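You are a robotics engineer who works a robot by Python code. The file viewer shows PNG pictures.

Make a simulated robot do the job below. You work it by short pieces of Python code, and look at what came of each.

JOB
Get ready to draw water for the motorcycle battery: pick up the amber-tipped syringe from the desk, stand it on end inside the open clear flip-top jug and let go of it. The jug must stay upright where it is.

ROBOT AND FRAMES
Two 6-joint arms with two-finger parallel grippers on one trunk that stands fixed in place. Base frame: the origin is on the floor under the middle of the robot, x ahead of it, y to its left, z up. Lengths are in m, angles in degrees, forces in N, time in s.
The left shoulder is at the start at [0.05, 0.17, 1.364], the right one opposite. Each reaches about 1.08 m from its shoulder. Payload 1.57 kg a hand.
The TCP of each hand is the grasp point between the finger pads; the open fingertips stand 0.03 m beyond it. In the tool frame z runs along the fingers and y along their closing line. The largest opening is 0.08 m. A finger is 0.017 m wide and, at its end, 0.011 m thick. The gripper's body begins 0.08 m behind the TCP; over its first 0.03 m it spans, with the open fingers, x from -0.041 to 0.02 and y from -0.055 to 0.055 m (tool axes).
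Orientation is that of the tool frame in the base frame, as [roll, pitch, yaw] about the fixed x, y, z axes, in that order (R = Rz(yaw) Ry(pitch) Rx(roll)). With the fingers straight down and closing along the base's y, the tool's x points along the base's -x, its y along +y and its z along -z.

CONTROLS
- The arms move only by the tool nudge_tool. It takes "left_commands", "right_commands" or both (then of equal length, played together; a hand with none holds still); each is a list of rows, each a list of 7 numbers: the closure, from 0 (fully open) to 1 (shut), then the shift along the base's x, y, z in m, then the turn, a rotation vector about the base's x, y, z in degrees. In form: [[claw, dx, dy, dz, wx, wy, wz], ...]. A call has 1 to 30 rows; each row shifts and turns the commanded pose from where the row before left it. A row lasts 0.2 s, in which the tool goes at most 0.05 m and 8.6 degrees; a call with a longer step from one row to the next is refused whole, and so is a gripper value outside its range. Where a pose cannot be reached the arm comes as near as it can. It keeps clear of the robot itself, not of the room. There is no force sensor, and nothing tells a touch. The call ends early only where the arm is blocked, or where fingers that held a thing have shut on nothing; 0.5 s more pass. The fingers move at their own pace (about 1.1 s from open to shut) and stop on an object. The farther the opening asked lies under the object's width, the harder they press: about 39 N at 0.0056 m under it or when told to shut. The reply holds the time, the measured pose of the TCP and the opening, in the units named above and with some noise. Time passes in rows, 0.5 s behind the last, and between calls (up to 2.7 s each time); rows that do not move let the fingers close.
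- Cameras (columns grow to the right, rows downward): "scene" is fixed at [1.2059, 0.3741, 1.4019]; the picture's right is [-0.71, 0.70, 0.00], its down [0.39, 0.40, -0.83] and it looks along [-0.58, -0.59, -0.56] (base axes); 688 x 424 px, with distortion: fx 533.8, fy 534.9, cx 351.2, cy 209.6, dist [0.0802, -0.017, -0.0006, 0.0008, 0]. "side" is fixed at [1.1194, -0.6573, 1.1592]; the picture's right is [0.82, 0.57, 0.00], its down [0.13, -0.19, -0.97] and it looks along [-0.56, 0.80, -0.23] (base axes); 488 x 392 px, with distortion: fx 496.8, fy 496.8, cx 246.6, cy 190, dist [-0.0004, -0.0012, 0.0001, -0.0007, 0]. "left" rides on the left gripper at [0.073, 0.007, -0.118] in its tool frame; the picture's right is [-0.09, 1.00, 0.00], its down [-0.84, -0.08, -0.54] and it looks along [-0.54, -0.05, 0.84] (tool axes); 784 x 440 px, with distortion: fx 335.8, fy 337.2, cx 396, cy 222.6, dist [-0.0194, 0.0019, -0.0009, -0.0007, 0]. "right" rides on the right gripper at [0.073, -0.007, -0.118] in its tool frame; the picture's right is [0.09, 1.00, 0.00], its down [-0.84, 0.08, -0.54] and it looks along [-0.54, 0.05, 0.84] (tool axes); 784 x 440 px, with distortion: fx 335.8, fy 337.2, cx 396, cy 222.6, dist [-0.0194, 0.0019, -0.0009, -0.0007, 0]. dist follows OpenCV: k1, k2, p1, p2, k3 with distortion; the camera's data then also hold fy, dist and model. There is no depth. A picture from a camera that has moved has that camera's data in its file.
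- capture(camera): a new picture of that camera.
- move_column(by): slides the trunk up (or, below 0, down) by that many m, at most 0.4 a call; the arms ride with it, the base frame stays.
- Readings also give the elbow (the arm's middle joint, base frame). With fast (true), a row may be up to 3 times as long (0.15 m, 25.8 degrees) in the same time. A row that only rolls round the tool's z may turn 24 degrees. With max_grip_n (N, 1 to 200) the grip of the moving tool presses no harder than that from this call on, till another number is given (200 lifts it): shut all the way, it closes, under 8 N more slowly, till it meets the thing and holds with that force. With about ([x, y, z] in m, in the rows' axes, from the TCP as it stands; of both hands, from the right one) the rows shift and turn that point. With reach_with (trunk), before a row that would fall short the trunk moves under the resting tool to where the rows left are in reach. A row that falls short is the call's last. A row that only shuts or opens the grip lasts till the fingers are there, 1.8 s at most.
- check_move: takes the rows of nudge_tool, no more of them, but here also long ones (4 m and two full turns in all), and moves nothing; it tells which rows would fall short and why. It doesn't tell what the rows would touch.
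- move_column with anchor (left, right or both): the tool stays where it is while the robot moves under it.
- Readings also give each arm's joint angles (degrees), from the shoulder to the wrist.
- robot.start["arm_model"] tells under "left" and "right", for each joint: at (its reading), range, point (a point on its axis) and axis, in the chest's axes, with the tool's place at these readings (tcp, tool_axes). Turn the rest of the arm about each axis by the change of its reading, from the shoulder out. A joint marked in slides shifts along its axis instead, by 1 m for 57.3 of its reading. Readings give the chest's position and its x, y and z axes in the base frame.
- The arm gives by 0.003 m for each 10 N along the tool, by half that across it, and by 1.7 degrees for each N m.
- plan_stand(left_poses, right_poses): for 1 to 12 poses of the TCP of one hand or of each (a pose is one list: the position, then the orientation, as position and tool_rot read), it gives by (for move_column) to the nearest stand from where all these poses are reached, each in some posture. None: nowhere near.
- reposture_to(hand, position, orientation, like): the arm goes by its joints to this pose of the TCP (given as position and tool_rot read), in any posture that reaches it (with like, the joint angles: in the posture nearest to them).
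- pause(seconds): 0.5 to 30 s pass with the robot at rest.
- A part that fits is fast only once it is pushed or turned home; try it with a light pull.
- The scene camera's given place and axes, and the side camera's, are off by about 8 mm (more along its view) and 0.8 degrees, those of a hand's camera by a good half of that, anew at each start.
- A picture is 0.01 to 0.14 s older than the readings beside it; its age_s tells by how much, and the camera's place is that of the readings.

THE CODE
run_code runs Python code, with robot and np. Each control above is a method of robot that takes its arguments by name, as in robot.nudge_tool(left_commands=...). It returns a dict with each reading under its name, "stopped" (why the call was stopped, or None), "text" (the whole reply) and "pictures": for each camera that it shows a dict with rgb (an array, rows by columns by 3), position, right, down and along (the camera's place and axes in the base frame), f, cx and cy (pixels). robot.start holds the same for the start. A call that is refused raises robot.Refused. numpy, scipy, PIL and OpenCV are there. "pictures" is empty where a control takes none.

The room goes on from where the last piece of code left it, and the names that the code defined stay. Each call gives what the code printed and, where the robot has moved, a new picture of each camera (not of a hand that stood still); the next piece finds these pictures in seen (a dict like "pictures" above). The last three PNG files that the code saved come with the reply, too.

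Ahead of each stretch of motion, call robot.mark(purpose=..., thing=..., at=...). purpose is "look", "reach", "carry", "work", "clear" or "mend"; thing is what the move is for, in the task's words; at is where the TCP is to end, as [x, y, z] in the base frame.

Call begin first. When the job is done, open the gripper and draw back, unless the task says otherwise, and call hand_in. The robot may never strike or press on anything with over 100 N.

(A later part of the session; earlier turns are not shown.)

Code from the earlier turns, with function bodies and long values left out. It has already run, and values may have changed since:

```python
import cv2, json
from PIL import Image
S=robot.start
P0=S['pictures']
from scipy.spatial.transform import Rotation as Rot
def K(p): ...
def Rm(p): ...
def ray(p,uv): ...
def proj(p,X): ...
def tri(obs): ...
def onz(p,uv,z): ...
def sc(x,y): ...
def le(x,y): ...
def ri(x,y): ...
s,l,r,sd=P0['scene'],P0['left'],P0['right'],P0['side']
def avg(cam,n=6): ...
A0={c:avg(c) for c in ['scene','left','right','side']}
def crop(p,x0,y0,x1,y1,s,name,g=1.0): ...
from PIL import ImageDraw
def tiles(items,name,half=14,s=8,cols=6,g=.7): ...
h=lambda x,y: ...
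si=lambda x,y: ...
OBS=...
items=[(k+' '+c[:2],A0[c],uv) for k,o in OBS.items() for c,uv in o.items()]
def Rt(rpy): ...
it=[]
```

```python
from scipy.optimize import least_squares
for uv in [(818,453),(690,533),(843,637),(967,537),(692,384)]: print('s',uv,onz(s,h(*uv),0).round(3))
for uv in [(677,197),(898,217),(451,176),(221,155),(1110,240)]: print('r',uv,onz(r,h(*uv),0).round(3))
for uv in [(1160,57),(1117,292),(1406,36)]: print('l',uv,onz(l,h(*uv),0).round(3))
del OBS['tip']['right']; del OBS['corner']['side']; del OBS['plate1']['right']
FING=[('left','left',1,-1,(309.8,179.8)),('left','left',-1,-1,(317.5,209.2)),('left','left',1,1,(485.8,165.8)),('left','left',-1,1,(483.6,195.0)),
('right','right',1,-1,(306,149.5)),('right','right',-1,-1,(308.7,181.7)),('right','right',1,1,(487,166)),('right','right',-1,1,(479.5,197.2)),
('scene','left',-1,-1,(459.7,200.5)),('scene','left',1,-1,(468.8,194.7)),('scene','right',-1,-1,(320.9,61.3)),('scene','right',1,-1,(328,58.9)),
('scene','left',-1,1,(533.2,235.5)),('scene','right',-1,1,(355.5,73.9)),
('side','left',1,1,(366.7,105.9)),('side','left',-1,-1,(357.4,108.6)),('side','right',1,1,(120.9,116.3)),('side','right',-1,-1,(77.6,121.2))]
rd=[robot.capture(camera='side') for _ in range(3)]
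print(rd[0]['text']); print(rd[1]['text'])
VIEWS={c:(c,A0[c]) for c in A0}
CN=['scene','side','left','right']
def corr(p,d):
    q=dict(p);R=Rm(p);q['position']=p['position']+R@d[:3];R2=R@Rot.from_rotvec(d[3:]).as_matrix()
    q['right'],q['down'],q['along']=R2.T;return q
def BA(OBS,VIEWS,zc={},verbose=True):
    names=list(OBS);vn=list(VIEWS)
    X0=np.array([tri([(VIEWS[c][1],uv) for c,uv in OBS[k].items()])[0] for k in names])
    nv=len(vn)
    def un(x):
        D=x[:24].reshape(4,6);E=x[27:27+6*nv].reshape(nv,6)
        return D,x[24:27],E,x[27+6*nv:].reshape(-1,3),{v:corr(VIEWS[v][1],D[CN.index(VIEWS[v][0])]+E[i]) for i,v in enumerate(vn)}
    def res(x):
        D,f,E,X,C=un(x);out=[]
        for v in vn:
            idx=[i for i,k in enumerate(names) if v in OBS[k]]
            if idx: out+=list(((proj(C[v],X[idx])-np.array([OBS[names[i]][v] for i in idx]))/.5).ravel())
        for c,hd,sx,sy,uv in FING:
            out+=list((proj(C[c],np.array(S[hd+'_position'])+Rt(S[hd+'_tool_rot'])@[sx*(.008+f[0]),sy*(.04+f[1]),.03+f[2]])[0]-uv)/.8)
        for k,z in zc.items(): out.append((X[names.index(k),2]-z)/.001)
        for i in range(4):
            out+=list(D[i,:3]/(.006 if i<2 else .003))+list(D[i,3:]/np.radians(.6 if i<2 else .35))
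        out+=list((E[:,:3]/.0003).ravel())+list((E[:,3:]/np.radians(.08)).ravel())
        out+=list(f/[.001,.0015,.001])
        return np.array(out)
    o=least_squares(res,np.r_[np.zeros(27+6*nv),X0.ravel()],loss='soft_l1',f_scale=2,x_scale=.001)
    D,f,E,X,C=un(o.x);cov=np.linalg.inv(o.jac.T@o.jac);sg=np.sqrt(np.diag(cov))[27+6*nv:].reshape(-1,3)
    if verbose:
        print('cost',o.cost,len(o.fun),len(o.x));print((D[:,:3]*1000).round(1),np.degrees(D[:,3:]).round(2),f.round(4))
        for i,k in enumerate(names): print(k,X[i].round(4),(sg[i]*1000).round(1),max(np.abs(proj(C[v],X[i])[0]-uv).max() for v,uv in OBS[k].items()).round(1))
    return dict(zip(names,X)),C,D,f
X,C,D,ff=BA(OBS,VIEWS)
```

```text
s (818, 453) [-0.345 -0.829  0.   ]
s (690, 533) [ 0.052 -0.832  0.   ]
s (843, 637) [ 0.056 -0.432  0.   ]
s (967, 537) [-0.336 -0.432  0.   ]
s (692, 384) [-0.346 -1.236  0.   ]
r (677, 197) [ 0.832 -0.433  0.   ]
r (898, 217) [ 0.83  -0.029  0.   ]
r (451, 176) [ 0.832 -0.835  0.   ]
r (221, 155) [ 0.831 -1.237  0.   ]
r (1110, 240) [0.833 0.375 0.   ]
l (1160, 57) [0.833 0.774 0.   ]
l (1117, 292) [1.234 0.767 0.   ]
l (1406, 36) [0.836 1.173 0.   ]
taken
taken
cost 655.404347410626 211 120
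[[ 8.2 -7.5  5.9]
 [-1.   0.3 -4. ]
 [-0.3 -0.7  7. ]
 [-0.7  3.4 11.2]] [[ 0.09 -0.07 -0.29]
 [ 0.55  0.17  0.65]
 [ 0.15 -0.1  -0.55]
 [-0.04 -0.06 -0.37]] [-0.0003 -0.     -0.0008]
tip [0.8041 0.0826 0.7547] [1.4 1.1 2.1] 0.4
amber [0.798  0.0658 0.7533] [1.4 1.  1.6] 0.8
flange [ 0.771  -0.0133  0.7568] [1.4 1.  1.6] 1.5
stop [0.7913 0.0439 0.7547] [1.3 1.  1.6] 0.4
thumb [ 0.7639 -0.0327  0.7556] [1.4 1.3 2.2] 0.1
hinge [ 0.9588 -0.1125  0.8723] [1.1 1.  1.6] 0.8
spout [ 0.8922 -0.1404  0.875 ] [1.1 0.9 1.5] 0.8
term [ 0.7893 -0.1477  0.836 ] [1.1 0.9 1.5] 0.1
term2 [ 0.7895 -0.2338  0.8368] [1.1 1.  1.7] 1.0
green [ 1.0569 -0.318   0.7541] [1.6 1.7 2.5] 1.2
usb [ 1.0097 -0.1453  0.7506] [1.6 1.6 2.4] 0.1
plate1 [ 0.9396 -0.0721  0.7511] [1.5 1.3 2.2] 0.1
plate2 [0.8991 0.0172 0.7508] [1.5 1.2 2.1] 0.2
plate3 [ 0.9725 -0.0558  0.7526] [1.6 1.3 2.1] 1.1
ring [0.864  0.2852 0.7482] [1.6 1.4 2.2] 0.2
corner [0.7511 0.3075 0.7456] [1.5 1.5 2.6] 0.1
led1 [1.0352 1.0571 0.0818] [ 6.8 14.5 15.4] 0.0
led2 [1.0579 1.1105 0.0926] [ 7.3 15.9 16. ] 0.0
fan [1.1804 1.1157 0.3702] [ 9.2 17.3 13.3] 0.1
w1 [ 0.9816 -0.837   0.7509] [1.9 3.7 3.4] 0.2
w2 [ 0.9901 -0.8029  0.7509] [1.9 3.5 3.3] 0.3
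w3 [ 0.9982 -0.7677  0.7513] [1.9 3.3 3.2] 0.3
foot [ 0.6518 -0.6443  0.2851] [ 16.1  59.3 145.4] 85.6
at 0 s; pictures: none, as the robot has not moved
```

```python
del OBS['foot']
X,C,D,ff=BA(OBS,VIEWS)
def ortho(p,z,x0,x1,y0,y1,ppm=4000,g=.7,grid=.01):
    xs=np.arange(x0,x1,1/ppm);ys=np.arange(y0,y1,1/ppm)
    G=np.stack(list(np.meshgrid(xs,ys,indexing='ij'))+[np.full((len(xs),len(ys)),z)],-1)
    uv=proj(p,G.reshape(-1,3)).reshape(len(xs),len(ys),2).astype(np.float32)
    a=(255*(p['rgb']/255.)**g).astype(np.uint8)
    im=Image.fromarray(cv2.remap(a,uv[...,0],uv[...,1],cv2.INTER_CUBIC));d=ImageDraw.Draw(im)
    for x in np.arange(np.ceil(x0/grid)*grid,x1,grid):
        d.text((0,(x-x0)*ppm-5),f'{x:.2f}',fill='yellow')
        for y in np.arange(np.ceil(y0/grid)*grid,y1,grid):
            d.ellipse([(y-y0)*ppm-1,(x-x0)*ppm-1,(y-y0)*ppm+1,(x-x0)*ppm+1],fill='yellow')
    for y in np.arange(np.ceil(y0/grid)*grid,y1,grid): d.text(((y-y0)*ppm-12,0),f'{y:.2f}',fill='yellow')
    return np.array(im)
box=(.87,1.0,-.195,-.055)
Image.fromarray(np.vstack([np.hstack([ortho(C[c],.872,*box) for c in cs]) for cs in [['scene','left'],['right','side']]])).save('a.png')
Image.fromarray(np.hstack([ortho(C[c],.749,*box) for c in ['scene','left','right']])).save('b.png')
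Image.fromarray(np.hstack([ortho(C[c],.83,.76,.88,-.27,-.11,ppm=3000) for c in ['scene','left','right']])).save('c.png')
```

```text
cost 28.544054130844764 205 117
[[ 1.2 -6.2 -2.5]
 [-1.   0.3 -7.1]
 [-2.3 -2.2  2.8]
 [-0.9  3.8  8.4]] [[ 0.11  0.39 -0.36]
 [ 0.51  0.27  0.36]
 [-0.43  0.49 -0.27]
 [-0.03 -0.   -0.07]] [-0.0001  0.0009 -0.0004]
tip [0.807  0.0858 0.7539] [1.4 1.1 1.9] 0.4
amber [0.8006 0.0689 0.7522] [1.4 1.  1.5] 0.5
flange [ 0.7731 -0.0106  0.7554] [1.4 0.9 1.5] 1.5
stop [0.7937 0.0469 0.7536] [1.4 0.9 1.5] 0.4
thumb [ 0.7664 -0.0294  0.7556] [1.4 1.2 2. ] 0.0
hinge [ 0.9619 -0.1118  0.8719] [1.1 0.9 1.5] 0.5
spout [ 0.8945 -0.1396  0.8743] [1.1 0.9 1.4] 0.9
term [ 0.7911 -0.1462  0.8345] [1.1 0.9 1.5] 0.4
term2 [ 0.7913 -0.233   0.8342] [1.1 1.  1.6] 0.1
green [ 1.06   -0.3178  0.7519] [1.6 1.6 2.3] 0.3
usb [ 1.0136 -0.1425  0.7512] [1.6 1.5 2.3] 0.1
plate1 [ 0.9432 -0.0694  0.7513] [1.5 1.3 2.1] 0.0
plate2 [0.9028 0.0201 0.7506] [1.5 1.2 2. ] 0.2
plate3 [ 0.9762 -0.0539  0.7514] [1.6 1.2 1.9] 1.0
ring [0.8674 0.2903 0.748 ] [1.6 1.4 2. ] 0.3
corner [0.7533 0.3122 0.7466] [1.5 1.5 2.5] 0.1
led1 [1.0583 1.1098 0.0441] [ 7.2 15.3 15.9] 0.2
led2 [1.0831 1.1688 0.0525] [ 7.7 16.8 16.6] 0.1
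fan [1.215  1.1835 0.3343] [ 9.8 18.5 14. ] 0.3
w1 [ 0.9804 -0.8409  0.7472] [1.9 3.6 3.3] 0.1
w2 [ 0.9891 -0.8067  0.7473] [1.9 3.4 3.2] 0.0
w3 [ 0.9975 -0.7714  0.7477] [1.9 3.2 3.1] 0.0
at 0 s; pictures: a.png, b.png, c.png
```

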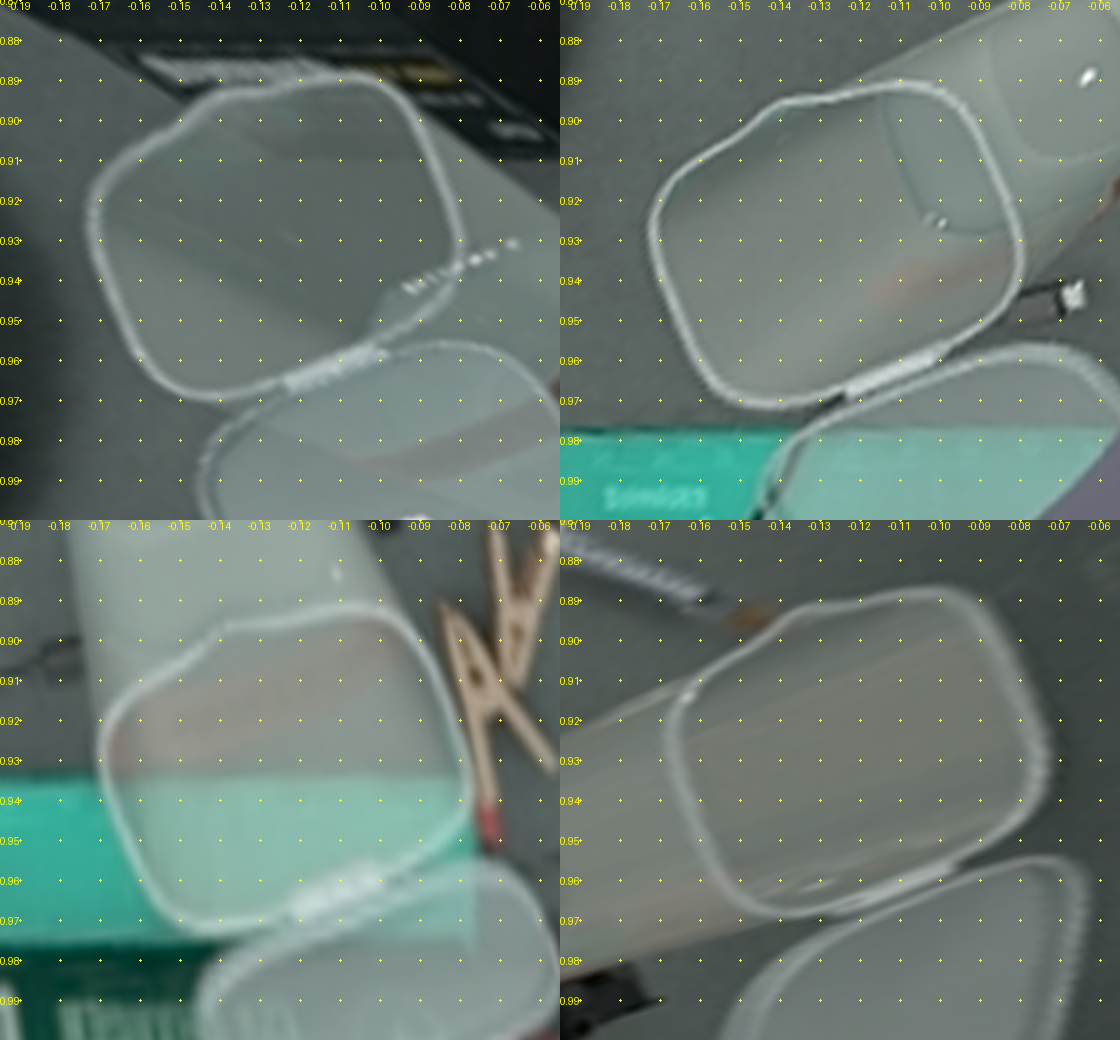

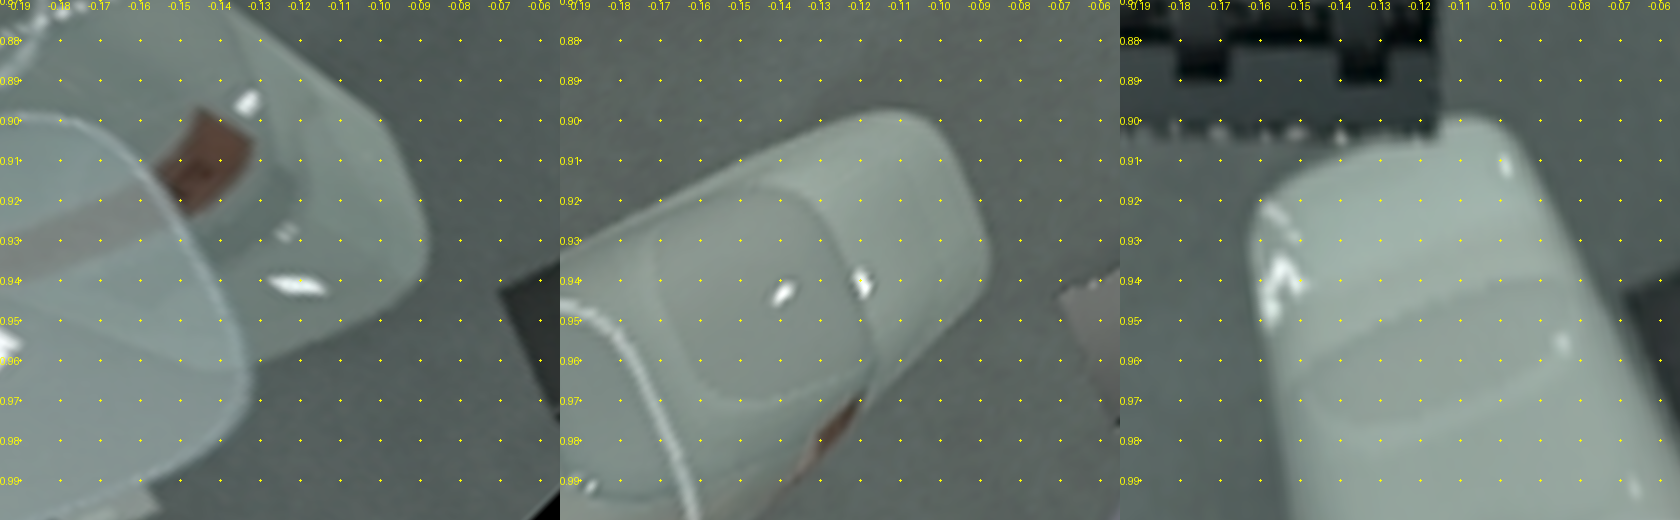

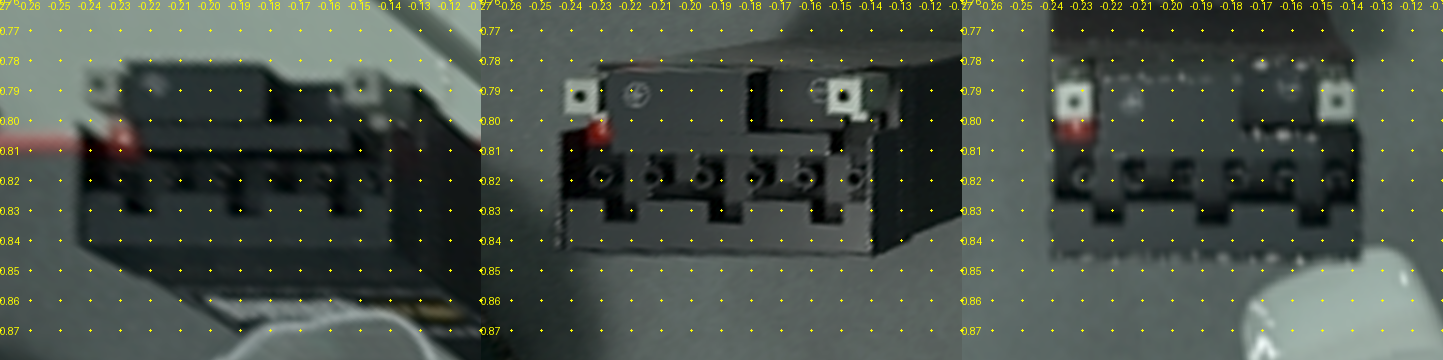

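```python
up=np.array([0,0,1.])
u=X['tip']-X['thumb'];u[2]=0;u/=np.linalg.norm(u);print(u)
def graspR(a):
    a=np.radians(a);z=-up*np.cos(a)+u*np.sin(a);x=up*np.sin(a)+u*np.cos(a);return np.array([x,np.cross(z,x),z]).T
def placeR(hdeg,t):
    hh=np.array([np.cos(np.radians(hdeg)),np.sin(np.radians(hdeg)),0]);t=np.radians(t)
    z=-up*np.cos(t)+hh*np.sin(t);x=-up*np.sin(t)-hh*np.cos(t);return np.array([x,np.cross(z,x),z]).T
rpy=lambda R:Rot.from_matrix(R).as_euler('xyz',degrees=True).round(2).tolist()
Rg=graspR(40);Rp=placeR(-50,35)
corner=X['flange']+u*.016;corner[2]=.7505
pg=corner-Rg@[-.0085,0,.03];print(pg,rpy(Rg),rpy(Rp))
p0=np.array(S['left_position']);R0=Rt(S['left_tool_rot'])
def row(c,pa,Ra,pb,Rb): return [c]+list(map(float,pb-pa))+list(map(float,Rot.from_matrix(Rb@Ra.T).as_rotvec(degrees=True)))
print(robot.check_move(left_commands=[[0,0,0,-.03,0,0,0]]*5)['text'])
print(robot.check_move(left_commands=[row(.5,p0,R0,pg,Rg)])['text'])
pp=np.array([.94,-.135,.855])
print(robot.plan_stand(left_poses=[list(pg)+rpy(Rg)])['text'])
print(robot.plan_stand(left_poses=[list(pp)+rpy(Rp)])['text'])
ph=pg.copy();ph[2]=1.3627+.22*Rg[2,2]
print(robot.check_move(left_commands=[row(.5,p0,R0,ph,Rg)])['text'])
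```

```text
[0.33222344 0.94320071 0.        ]
[ 0.77415857 -0.00750654  0.77894503] [-180.0, -40.0, 70.6] [180.0, 35.0, 130.0]
left hand would fall short: row 1, 2, 3, 4, 5 (row 1: the arm can't take that pose from this posture; short by 0.03 m and 0.0 degrees; the last pose is in reach with the trunk moved by -0.15 m; with reach_with the robot looks for a place from which the rows are in reach)
left hand would fall short: row 1 (row 1: the arm can't take that pose from this posture; short by 0.405 m and 114.0 degrees; no clear posture reaches the last pose from here; with reach_with the robot looks for a place from which the rows are in reach)
by: None
by: None
left hand would fall short: row 1 (row 1: the arm can't take that pose from this posture; short by 0.178 m and 109.0 degrees; another posture of the arm reaches the last pose; with reach_with the robot looks for a place from which the rows are in reach)
at 0 s; pictures: scene, side
```

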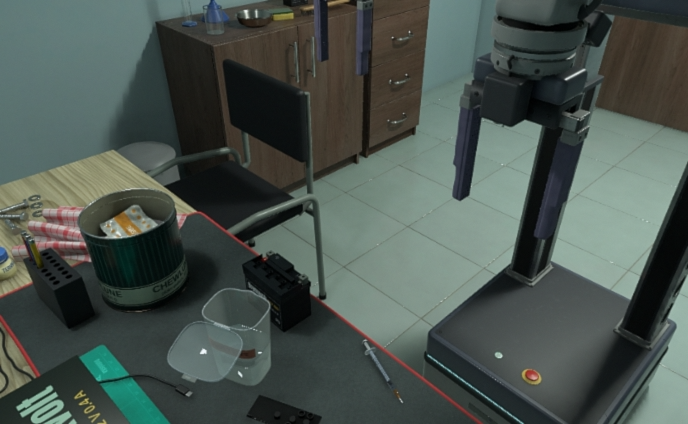

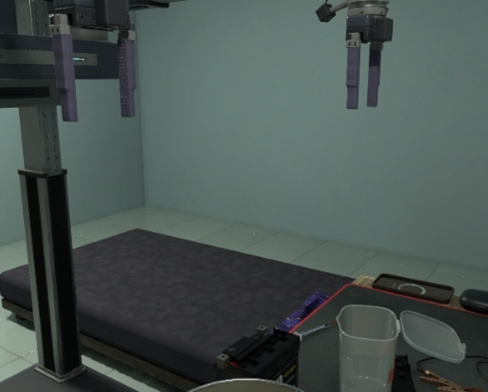

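```python
SH=np.array([.0496,.1705]);L=.22
B=np.array([[0,0,1],[0,1,0],[-1,0,0.]])  # tool axes at zero pitch
def rv(ax,d): return Rot.from_rotvec(np.array(ax,float)*d,degrees=True).as_matrix()
Rdown=np.diag([-1.,1,-1])
def FK(q,zw):
    yaw,ext,r1,p,r2=q
    R=rv([0,0,1],yaw)@rv([-1,0,0],r1)@rv([0,-1,0],p+90)@rv([0,0,1],r2)@Rdown
    w=np.r_[SH+ext*np.array([np.cos(np.radians(yaw)),np.sin(np.radians(yaw))]),zw]
    return w+L*R[:,2],R
def IK(p,R):
    w=p-L*R[:,2];d=w[:2]-SH;yaw=np.degrees(np.arctan2(d[1],d[0]))
    e=Rot.from_matrix(rv([0,0,1],-yaw)@R@Rdown.T).as_euler('XYZ',degrees=True)
    return np.array([yaw,np.linalg.norm(d),-e[0],-e[1]-90,e[2]]),w[2]
q0,z0=IK(p0,R0);qg,zg=IK(pg,Rg);qp,zp=IK(pp,Rp)
print(q0,z0);print(qg,zg);print(qp,zp)
def jrows(qa,qb,n,ca,cb=None,smooth=True):
    cb=ca if cb is None else cb
    t=np.linspace(0,1,n+1);s_=.5*t+.5*(3*t*t-2*t**3) if smooth else t
    Ps=[FK(qa+(qb-qa)*k,0) for k in s_]
    return [row(float(ca+(cb-ca)*t[i+1]),*Ps[i],*Ps[i+1]) for i in range(n)]
rows=jrows(q0,qg,18,0,.6)
print(np.abs(np.array(rows)).max(0))
print(robot.check_move(left_commands=rows)['text'])
print(robot.check_move(left_commands=jrows(q0,qp,18,0))['text'])
```

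```text
[-3.07876271e-02  7.44400107e-01 -7.00715953e-15 -9.00000000e+01
  1.30787627e-01] 1.3627
[-24.68161979   0.74570362 -39.88017868 -93.38970808 -85.95221725] 0.9474748054620801
[-14.46940462   0.83579922  22.14223985 -62.17454753 -41.08041982] 1.035213449743578
[6.00000000e-01 1.59776817e-03 1.21906230e-02 4.77890212e-03
 3.09946786e+00 1.99299988e+00 7.28394177e+00]
every row is in reach
every row is in reach
at 0 s; pictures: scene, side
```

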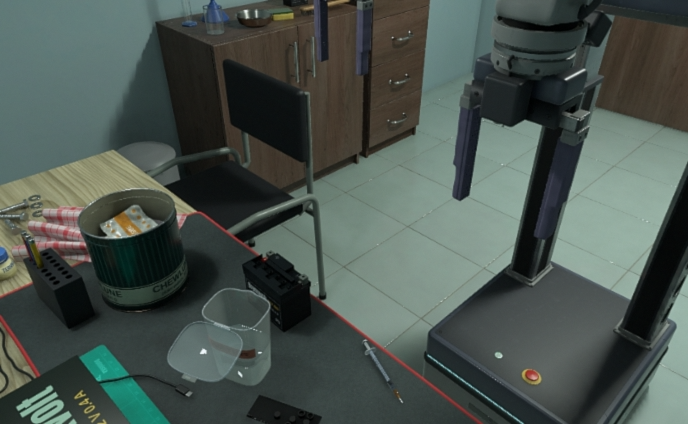

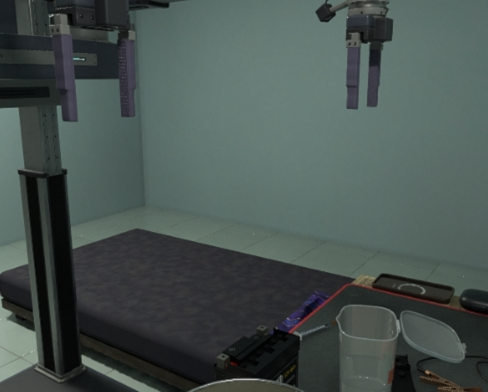

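```python
robot.mark(purpose='reach',thing='amber-tipped syringe',at=pg.round(4).tolist())
r1=robot.nudge_tool(left_commands=jrows(q0,qg,18,0,.58));print(r1['text'])
A1=avg('left',3)
if not r1['stopped']:
    r2=robot.move_column(by=-.36);print(r2['text'])
    A2=avg('left',4);A2s=avg('scene',4);A2d=avg('side',4);A2r=avg('right',3)
```

```text
time: 4.3
left_position: [0.773, -0.0084, 1.1944]
left_tool_rot: [-179.9, -40.0, 70.6]
left_width: 0.0335
left_joint angles: [-24.8, 0.0, 9.0, 10.8, -40.0, -93.5, -85.9]
left_elbow: [0.6332, -0.1017, 1.3665]
right_position: [0.6081, -0.2434, 1.1428]
right_tool_rot: [179.8, 0.0, -179.9]
right_width: 0.0801
right_joint angles: [7.5, 0.0, 4.7, 4.7, 0.0, -90.0, -7.5]
right_elbow: [0.5053, -0.2323, 1.3657]
left joints allow a turn about the tool's z of: [80.0, -250.0]
trunk travel left (down, up): [-0.869, 0.101]
chest position: [0.0016, -0.0007, 1.363]
chest axes: [[1.0, 0.0, -0.0006], [0.0, 1.0, 0.0005], [0.0006, -0.0005, 1.0]]
left [0.00000000e+00 3.46944695e-18 0.00000000e+00] [0. 0. 0.] [ 0.774  -0.0293  1.3301] [-0.007   0.1393 -0.9903]
time: 8.9
left_position: [0.774, -0.0079, 0.8329]
left_tool_rot: [-179.9, -40.2, 70.7]
left_width: 0.0335
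left_joint angles: [-24.7, 0.0, 9.0, 10.8, -40.0, -93.6, -85.8]
left_elbow: [0.6363, -0.0984, 1.0022]
right_position: [0.6097, -0.2442, 0.7813]
right_tool_rot: [179.8, 0.0, -179.9]
right_width: 0.0801
right_joint angles: [7.5, 0.0, 4.7, 4.7, 0.0, -90.0, -7.4]
right_elbow: [0.5092, -0.2327, 1.0021]
trunk travel left (down, up): [-0.509, 0.461]
chest position: [0.0007, -0.0003, 1.0033]
chest axes: [[1.0, 0.0, -0.0006], [0.0, 1.0, 0.0005], [0.0006, -0.0005, 1.0]]
left [0. 0. 0.] [0. 0. 0.] [ 0.7735 -0.0278  0.9712] [-0.0058  0.1399 -0.9902]
scene [0. 0. 0.] [0. 0. 0.] [1.2059 0.3741 1.4019] [-0.5827 -0.5894 -0.5595]
side [0. 0. 0.] [0. 0. 0.] [ 1.1194 -0.6573  1.1592] [-0.5562  0.7998 -0.2257]
right [0. 0. 0.] [0.00000000e+00 0.00000000e+00 1.11022302e-16] [ 0.5358 -0.2511  0.899 ] [ 0.5391  0.0492 -0.8408]
at 9 s; pictures: scene, right, left, side
```

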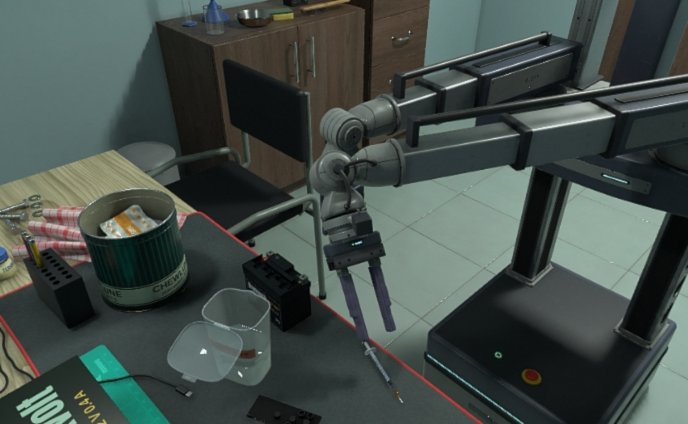

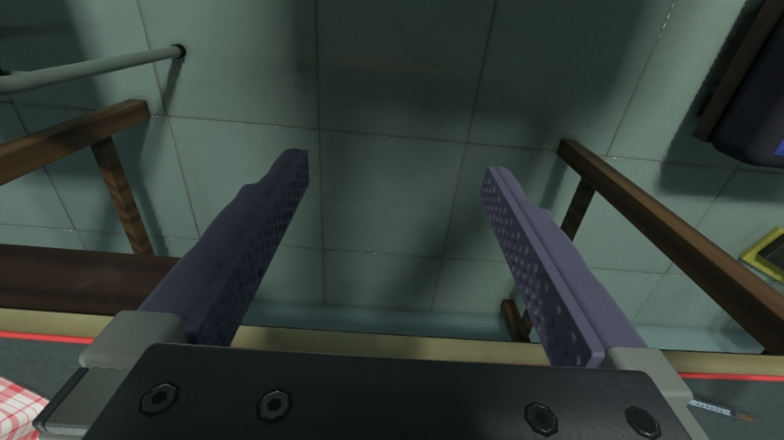

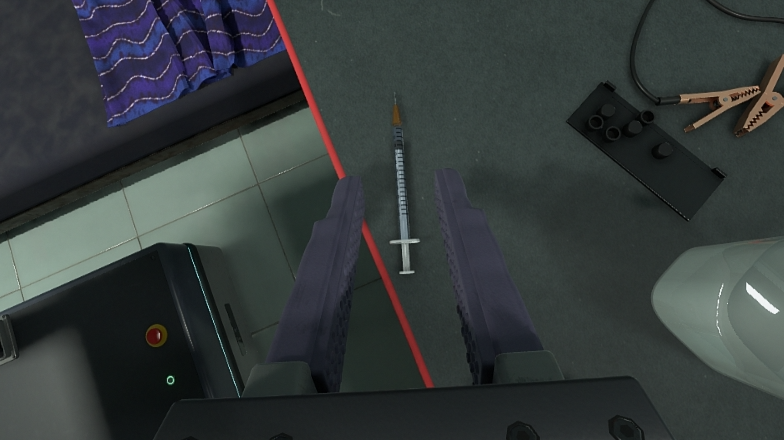

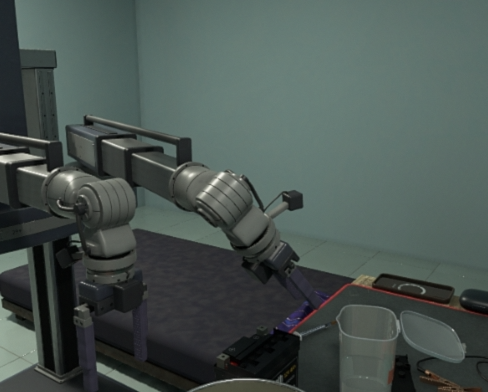

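```python
NEW={'l1':('left',A1),'l2':('left',A2),'r2':('right',A2r)}
items=[];PRED={}
for v,(c,p) in NEW.items():
    pc=corr(p,D[CN.index(c)])
    for k in X:
        uv=proj(pc,X[k])[0]
        if 5<uv[0]<779 and 5<uv[1]<435 and (v!='r2' or k in('tip','amber','stop')): items.append((k+' '+v,p,uv));PRED[k,v]=uv
tiles(items,'a.png')
crop(A2,320,80,480,290,6,'b.png',.7)
crop(A1,0,0,784,440,2,'c.png',.7)
```

```text
at 9 s; pictures: a.png, b.png, c.png
```

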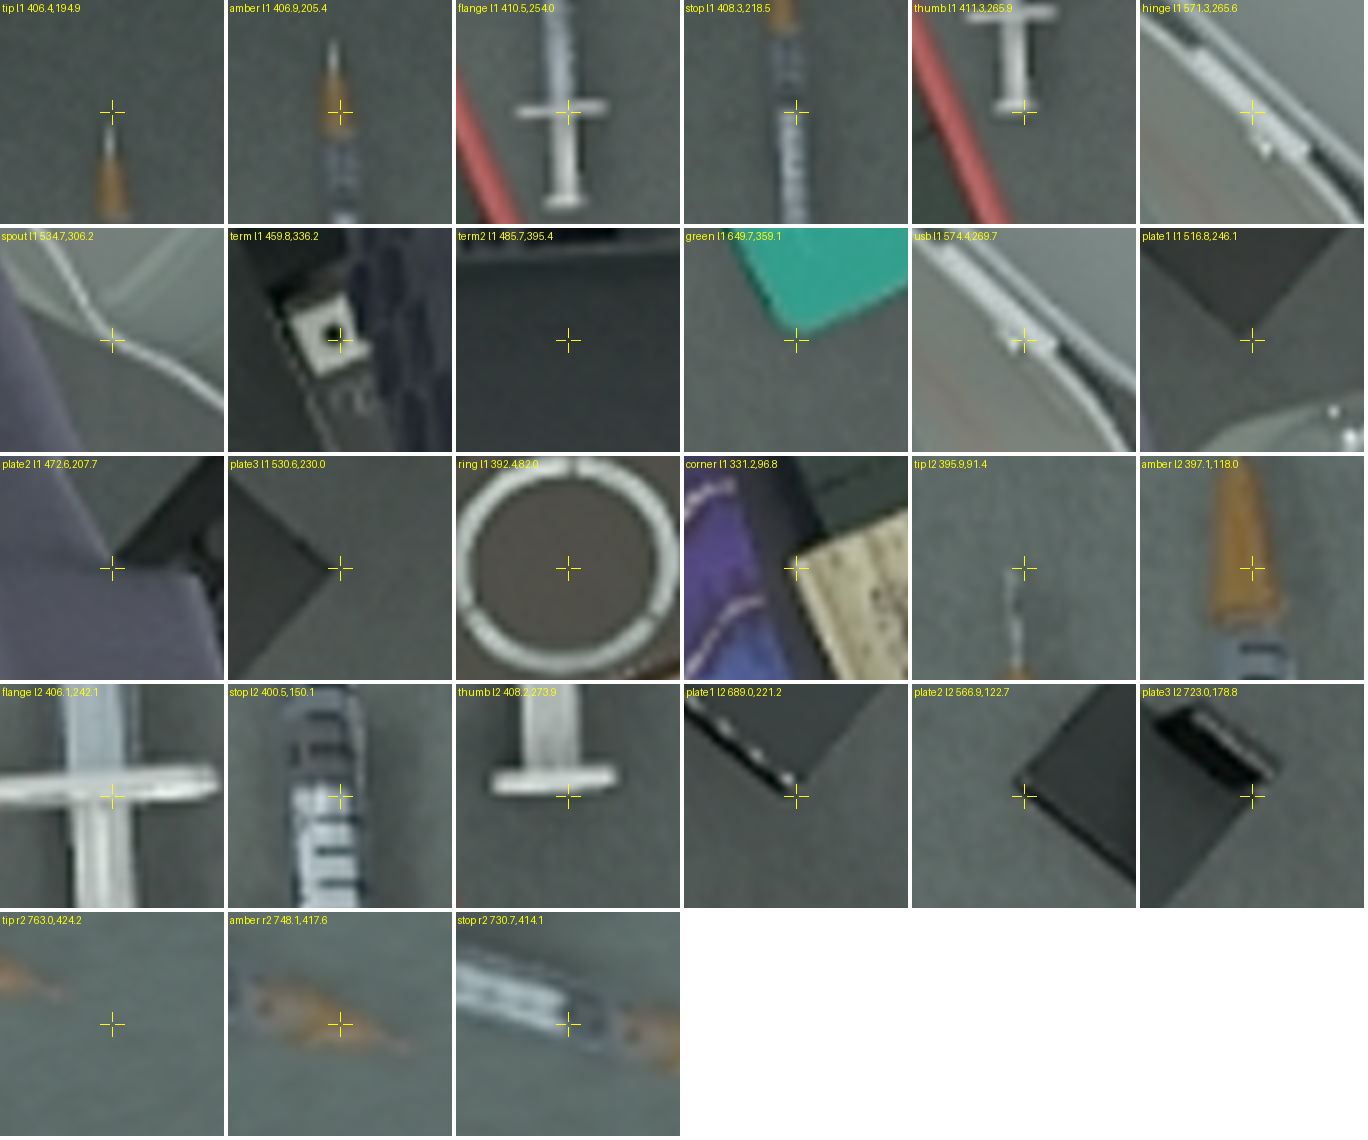

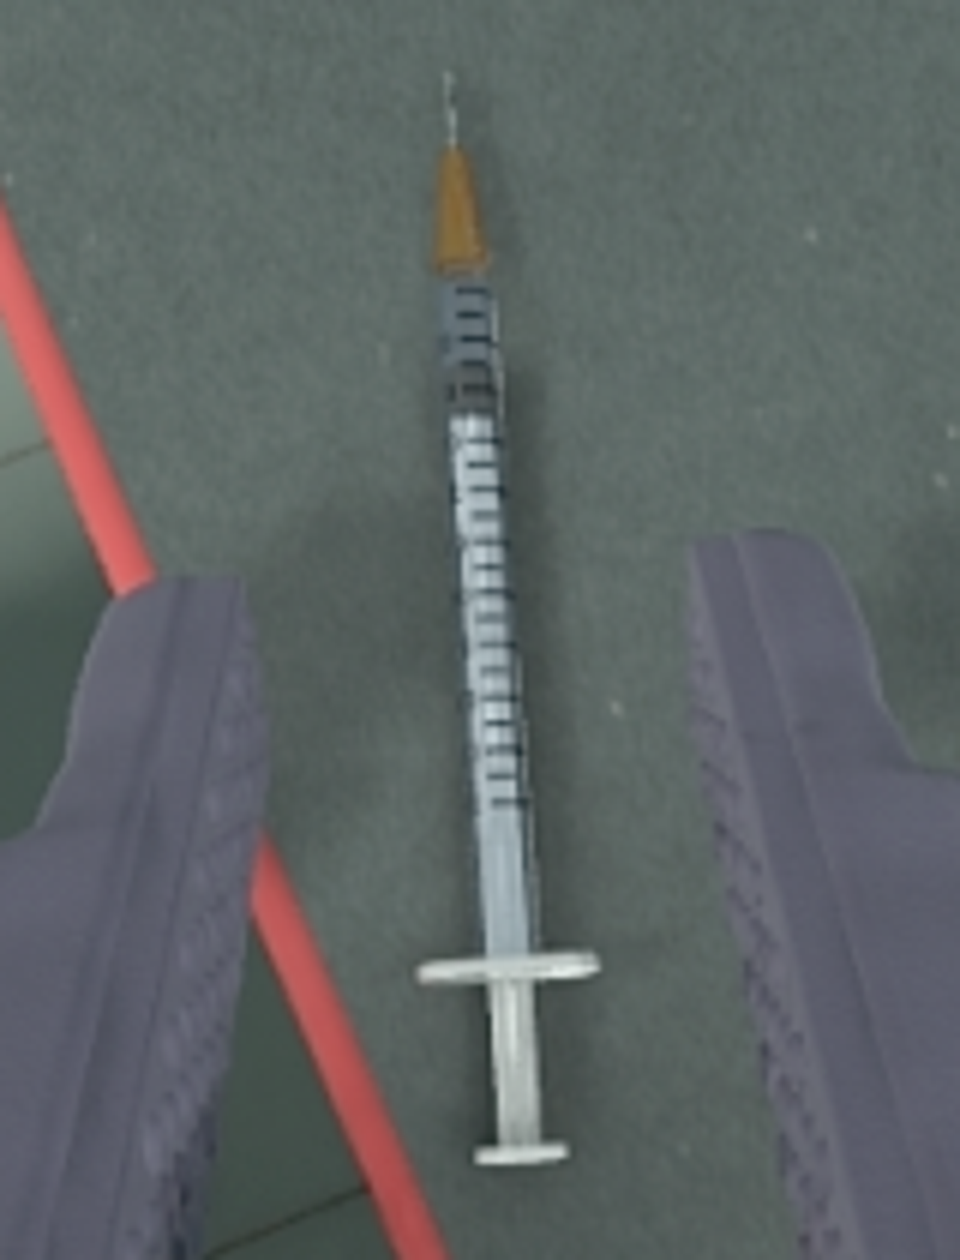

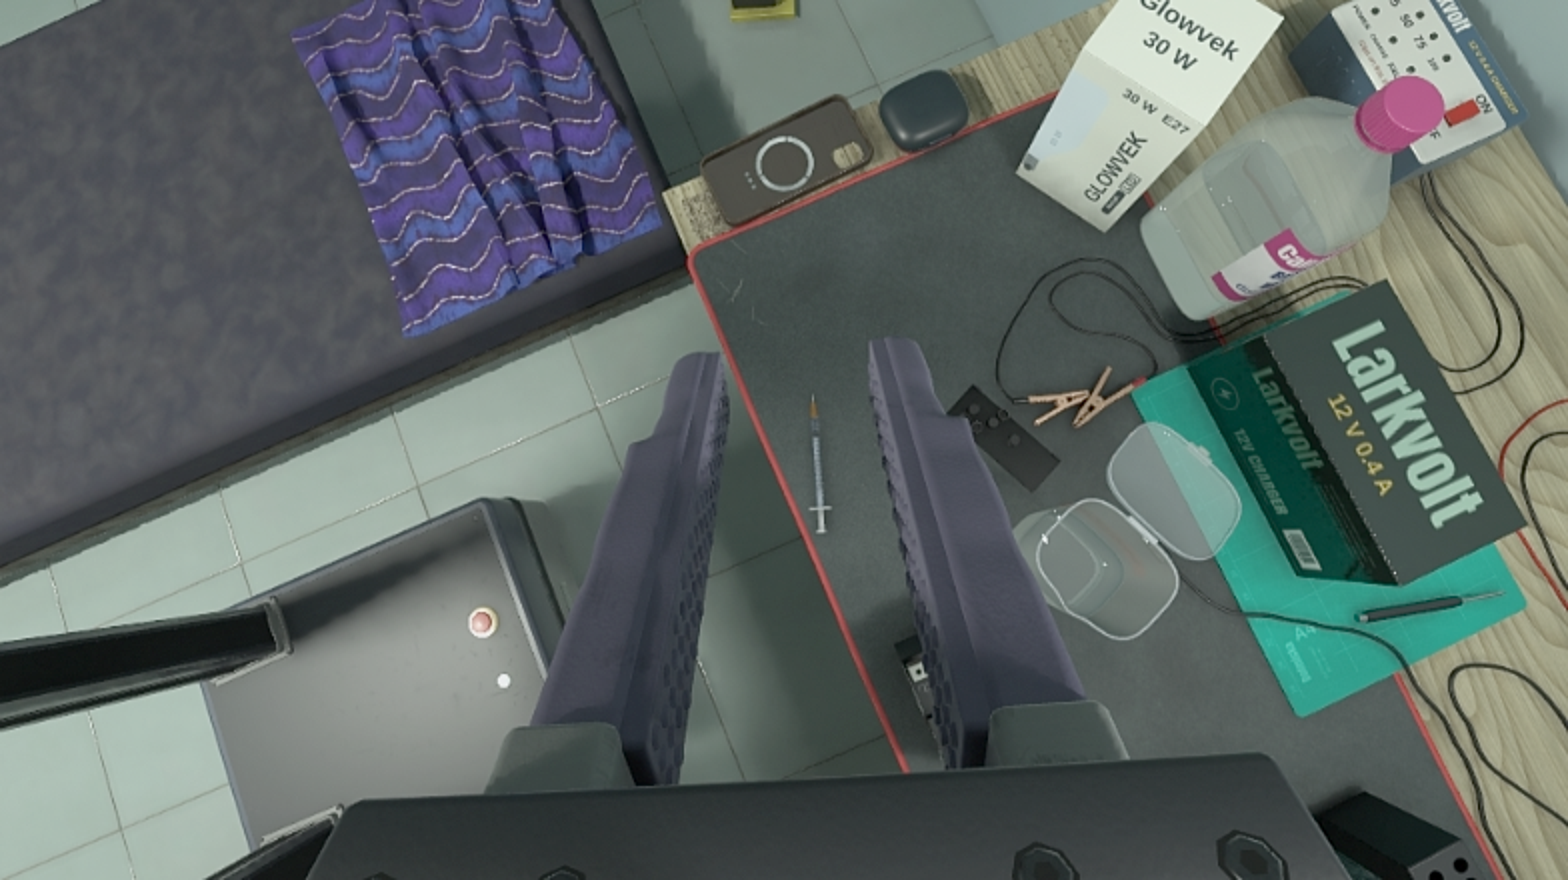

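```python
off={('amber','l1'):(-3,-3),('flange','l1'):(-7,-3),('stop','l1'):(-5,-2),('thumb','l1'):(-8,-6),('hinge','l1'):(-2,-5),('spout','l1'):(-2,-2),('term','l1'):(-8,-7),('green','l1'):(-8,0),('plate1','l1'):(-6,-2),('plate3','l1'):(-5,0),('ring','l1'):(-1,-3),('corner','l1'):(-4,-10),
('tip','l2'):(-15,0),('amber','l2'):(-8,-10),('flange','l2'):(-14,-11),('stop','l2'):(-16,-10),('thumb','l2'):(-14,-15),('plate1','l2'):(-2,-3),('plate2','l2'):(-10,-12),('stop','r2'):(-4,-10),('amber','r2'):(-28,-6)}
for (k,v),o in off.items(): OBS[k][v]=tuple(PRED[k,v]+np.array(o)/8)
VIEWS.update(NEW)
X,C,D,ff=BA(OBS,VIEWS)
def toolpose(p):
    # tool pose from the nominal left camera pose
    Rc0=R0.T@Rm(A0['left']);tc0=R0.T@(A0['left']['position']-p0)
    R=Rm(p)@Rc0.T;return p['position']-R@tc0,R
pt,Rr=np.array(r2['left_position']),Rt(r2['left_tool_rot'])
print(toolpose(A2)[0],toolpose(A1)[0])
cn=pt+Rr@[-.008,0,.03];print('corner',cn,'along',(cn-X['flange'])@u,'side',(cn-X['flange'])@np.cross(up,u))
# the fingertip corners straight from the picture
b=lambda x,y:(320+x/6-.5,80+y/6-.5)
print(proj(C['l2'],[pt+Rr@[sx*.008,sy*(.0335/2+ff[1]),.03] for sx in(1,-1) for sy in (-1,1)]),b(242,575),b(692,538),b(270,745))
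crop(A2d,220,230,380,392,7,'a.png',.7);crop(A2s,230,220,430,410,6,'b.png',.7)
```

```text
cost 38.08857630696146 265 135
[[ 0.8 -6.3 -2.8]
 [-0.4  0.1 -7.1]
 [-2.1 -1.6  2.5]
 [-1.   4.3  7.5]] [[ 0.14  0.44 -0.4 ]
 [ 0.55  0.23  0.36]
 [-0.41  0.52 -0.31]
 [-0.03  0.09 -0.07]] [-0.0001  0.0009 -0.0012]
tip [0.8062 0.0857 0.754 ] [0.6 0.6 1.2] 0.5
amber [0.8006 0.0688 0.7529] [0.6 0.6 1.1] 0.9
flange [ 0.7727 -0.0102  0.7563] [0.5 0.5 1.2] 1.6
stop [0.7931 0.0472 0.7546] [0.5 0.5 1.1] 0.6
thumb [ 0.7662 -0.0287  0.7573] [0.6 0.6 1.5] 0.3
hinge [ 0.9618 -0.1115  0.8727] [0.6 0.7 1.1] 0.5
spout [ 0.8945 -0.1395  0.8751] [0.6 0.7 1.1] 0.8
term [ 0.7908 -0.1457  0.8354] [0.6 0.7 1.3] 0.5
term2 [ 0.7911 -0.2327  0.835 ] [0.7 0.8 1.3] 0.1
green [ 1.0596 -0.3175  0.7526] [0.9 1.1 1.6] 0.4
usb [ 1.0132 -0.1423  0.752 ] [0.9 1.2 1.9] 0.1
plate1 [ 0.943  -0.0695  0.7523] [0.8 0.7 1.2] 0.3
plate2 [0.9024 0.0204 0.7516] [0.7 0.6 1.2] 0.3
plate3 [ 0.9758 -0.0539  0.752 ] [0.8 0.8 1.5] 1.1
ring [0.8671 0.2901 0.7492] [0.8 0.9 1.6] 0.3
corner [0.753  0.3122 0.7483] [0.8 1.1 2.1] 0.4
led1 [1.0554 1.1046 0.051 ] [ 5.  11.8 13.2] 0.2
led2 [1.0799 1.1629 0.0598] [ 5.4 12.8 13.6] 0.1
fan [1.2108 1.1765 0.3408] [ 7.2 13.7 11.1] 0.3
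w1 [ 0.9799 -0.8402  0.748 ] [1.5 3.  2.5] 0.1
w2 [ 0.9886 -0.806   0.7481] [1.5 2.8 2.4] 0.0
w3 [ 0.997  -0.7707  0.7485] [1.5 2.6 2.4] 0.0
[ 0.77342392 -0.00727989  0.83490505] [ 0.77376115 -0.00886388  1.19378937]
corner [0.778331   0.00462581 0.80482249] along 0.01585271447440487 side -0.0003468939903005522
[[360.69783778 175.74277729]
 [435.35274584 169.89994605]
 [365.19601724 205.04329709]
 [435.96946894 199.75313611]] (359.8333333333333, 175.33333333333331) (434.8333333333333, 169.16666666666669) (364.5, 203.66666666666669)
at 9 s; pictures: a.png, b.png
```

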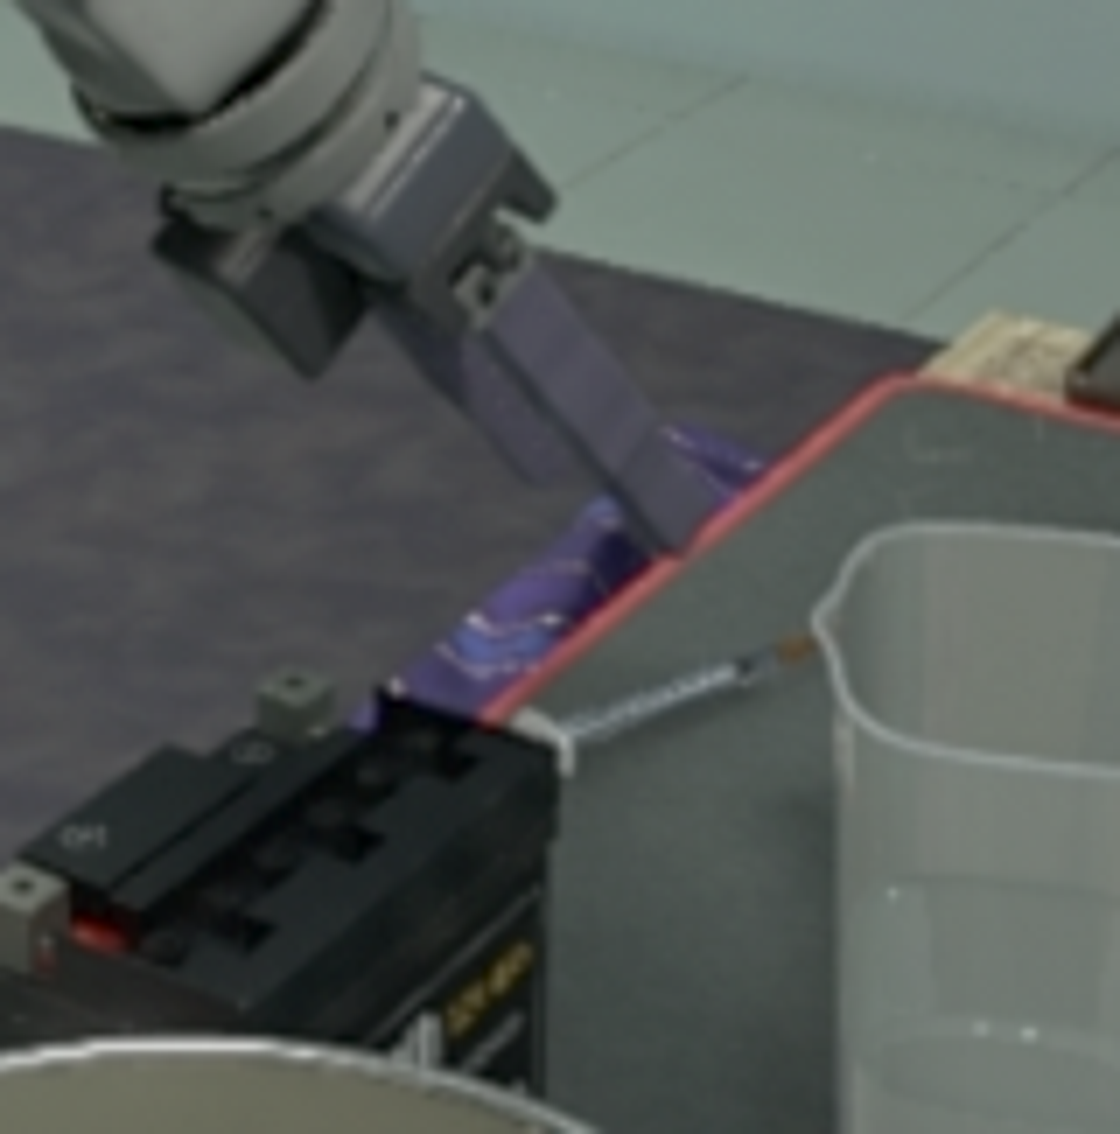

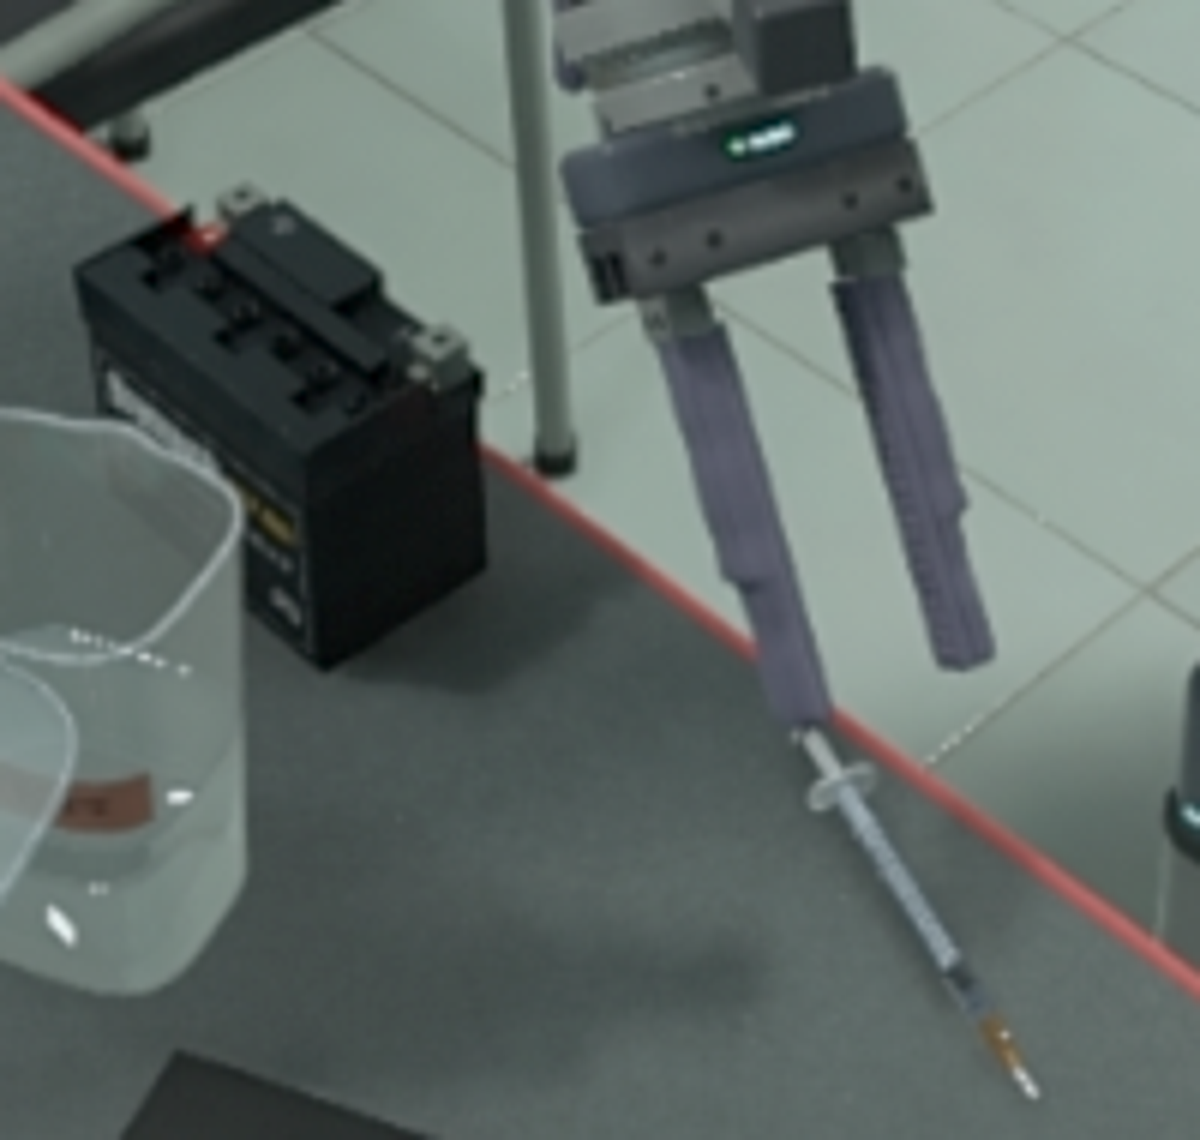

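```python
r3=robot.move_column(by=-.0548);print(r3['text'])
A3=avg('left',3);A3s=avg('scene',4);A3d=avg('side',4)
crop(A3,320,20,480,290,4,'a.png',.7);crop(A3d,260,270,360,360,9,'b.png',.7);crop(A3s,320,300,430,415,8,'c.png',.7)
print(toolpose(A3)[0])
print(proj(corr(A3,D[2]),[X[k] for k in['tip','stop','flange','thumb']]))
```

```text
time: 10.2
left_position: [0.7733, -0.0081, 0.7795]
left_tool_rot: [-179.9, -40.2, 70.7]
left_width: 0.0335
left_joint angles: [-24.8, 0.0, 9.0, 10.8, -40.0, -93.6, -85.8]
left_elbow: [0.6365, -0.1015, 0.9526]
right_position: [0.6088, -0.2438, 0.7275]
right_tool_rot: [179.8, 0.0, -179.9]
right_width: 0.0801
right_joint angles: [7.4, 0.0, 4.7, 4.7, 0.0, -90.0, -7.4]
right_elbow: [0.5082, -0.2275, 0.9464]
trunk travel left (down, up): [-0.454, 0.516]
chest position: [0.0008, -0.0011, 0.9479]
chest axes: [[1.0, 0.0, -0.0006], [0.0, 1.0, 0.0005], [0.0006, -0.0005, 1.0]]
left [0. 0. 0.] [8.67361738e-19 0.00000000e+00 1.11022302e-16] [ 0.7728 -0.0292  0.916 ] [-0.0055  0.1378 -0.9904]
scene [0. 0. 0.] [0. 0. 0.] [1.2059 0.3741 1.4019] [-0.5827 -0.5894 -0.5595]
side [0. 0. 0.] [0. 0. 0.] [ 1.1194 -0.6573  1.1592] [-0.5562  0.7998 -0.2257]
[ 0.77276759 -0.00897033  0.77967491]
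[[387.98463601  33.90097658]
 [393.63992758 107.86010306]
 [401.60549055 229.28442936]
 [404.27781636 271.3357447 ]]
at 10 s; pictures: scene, right, left, side, a.png, b.png, c.png
```

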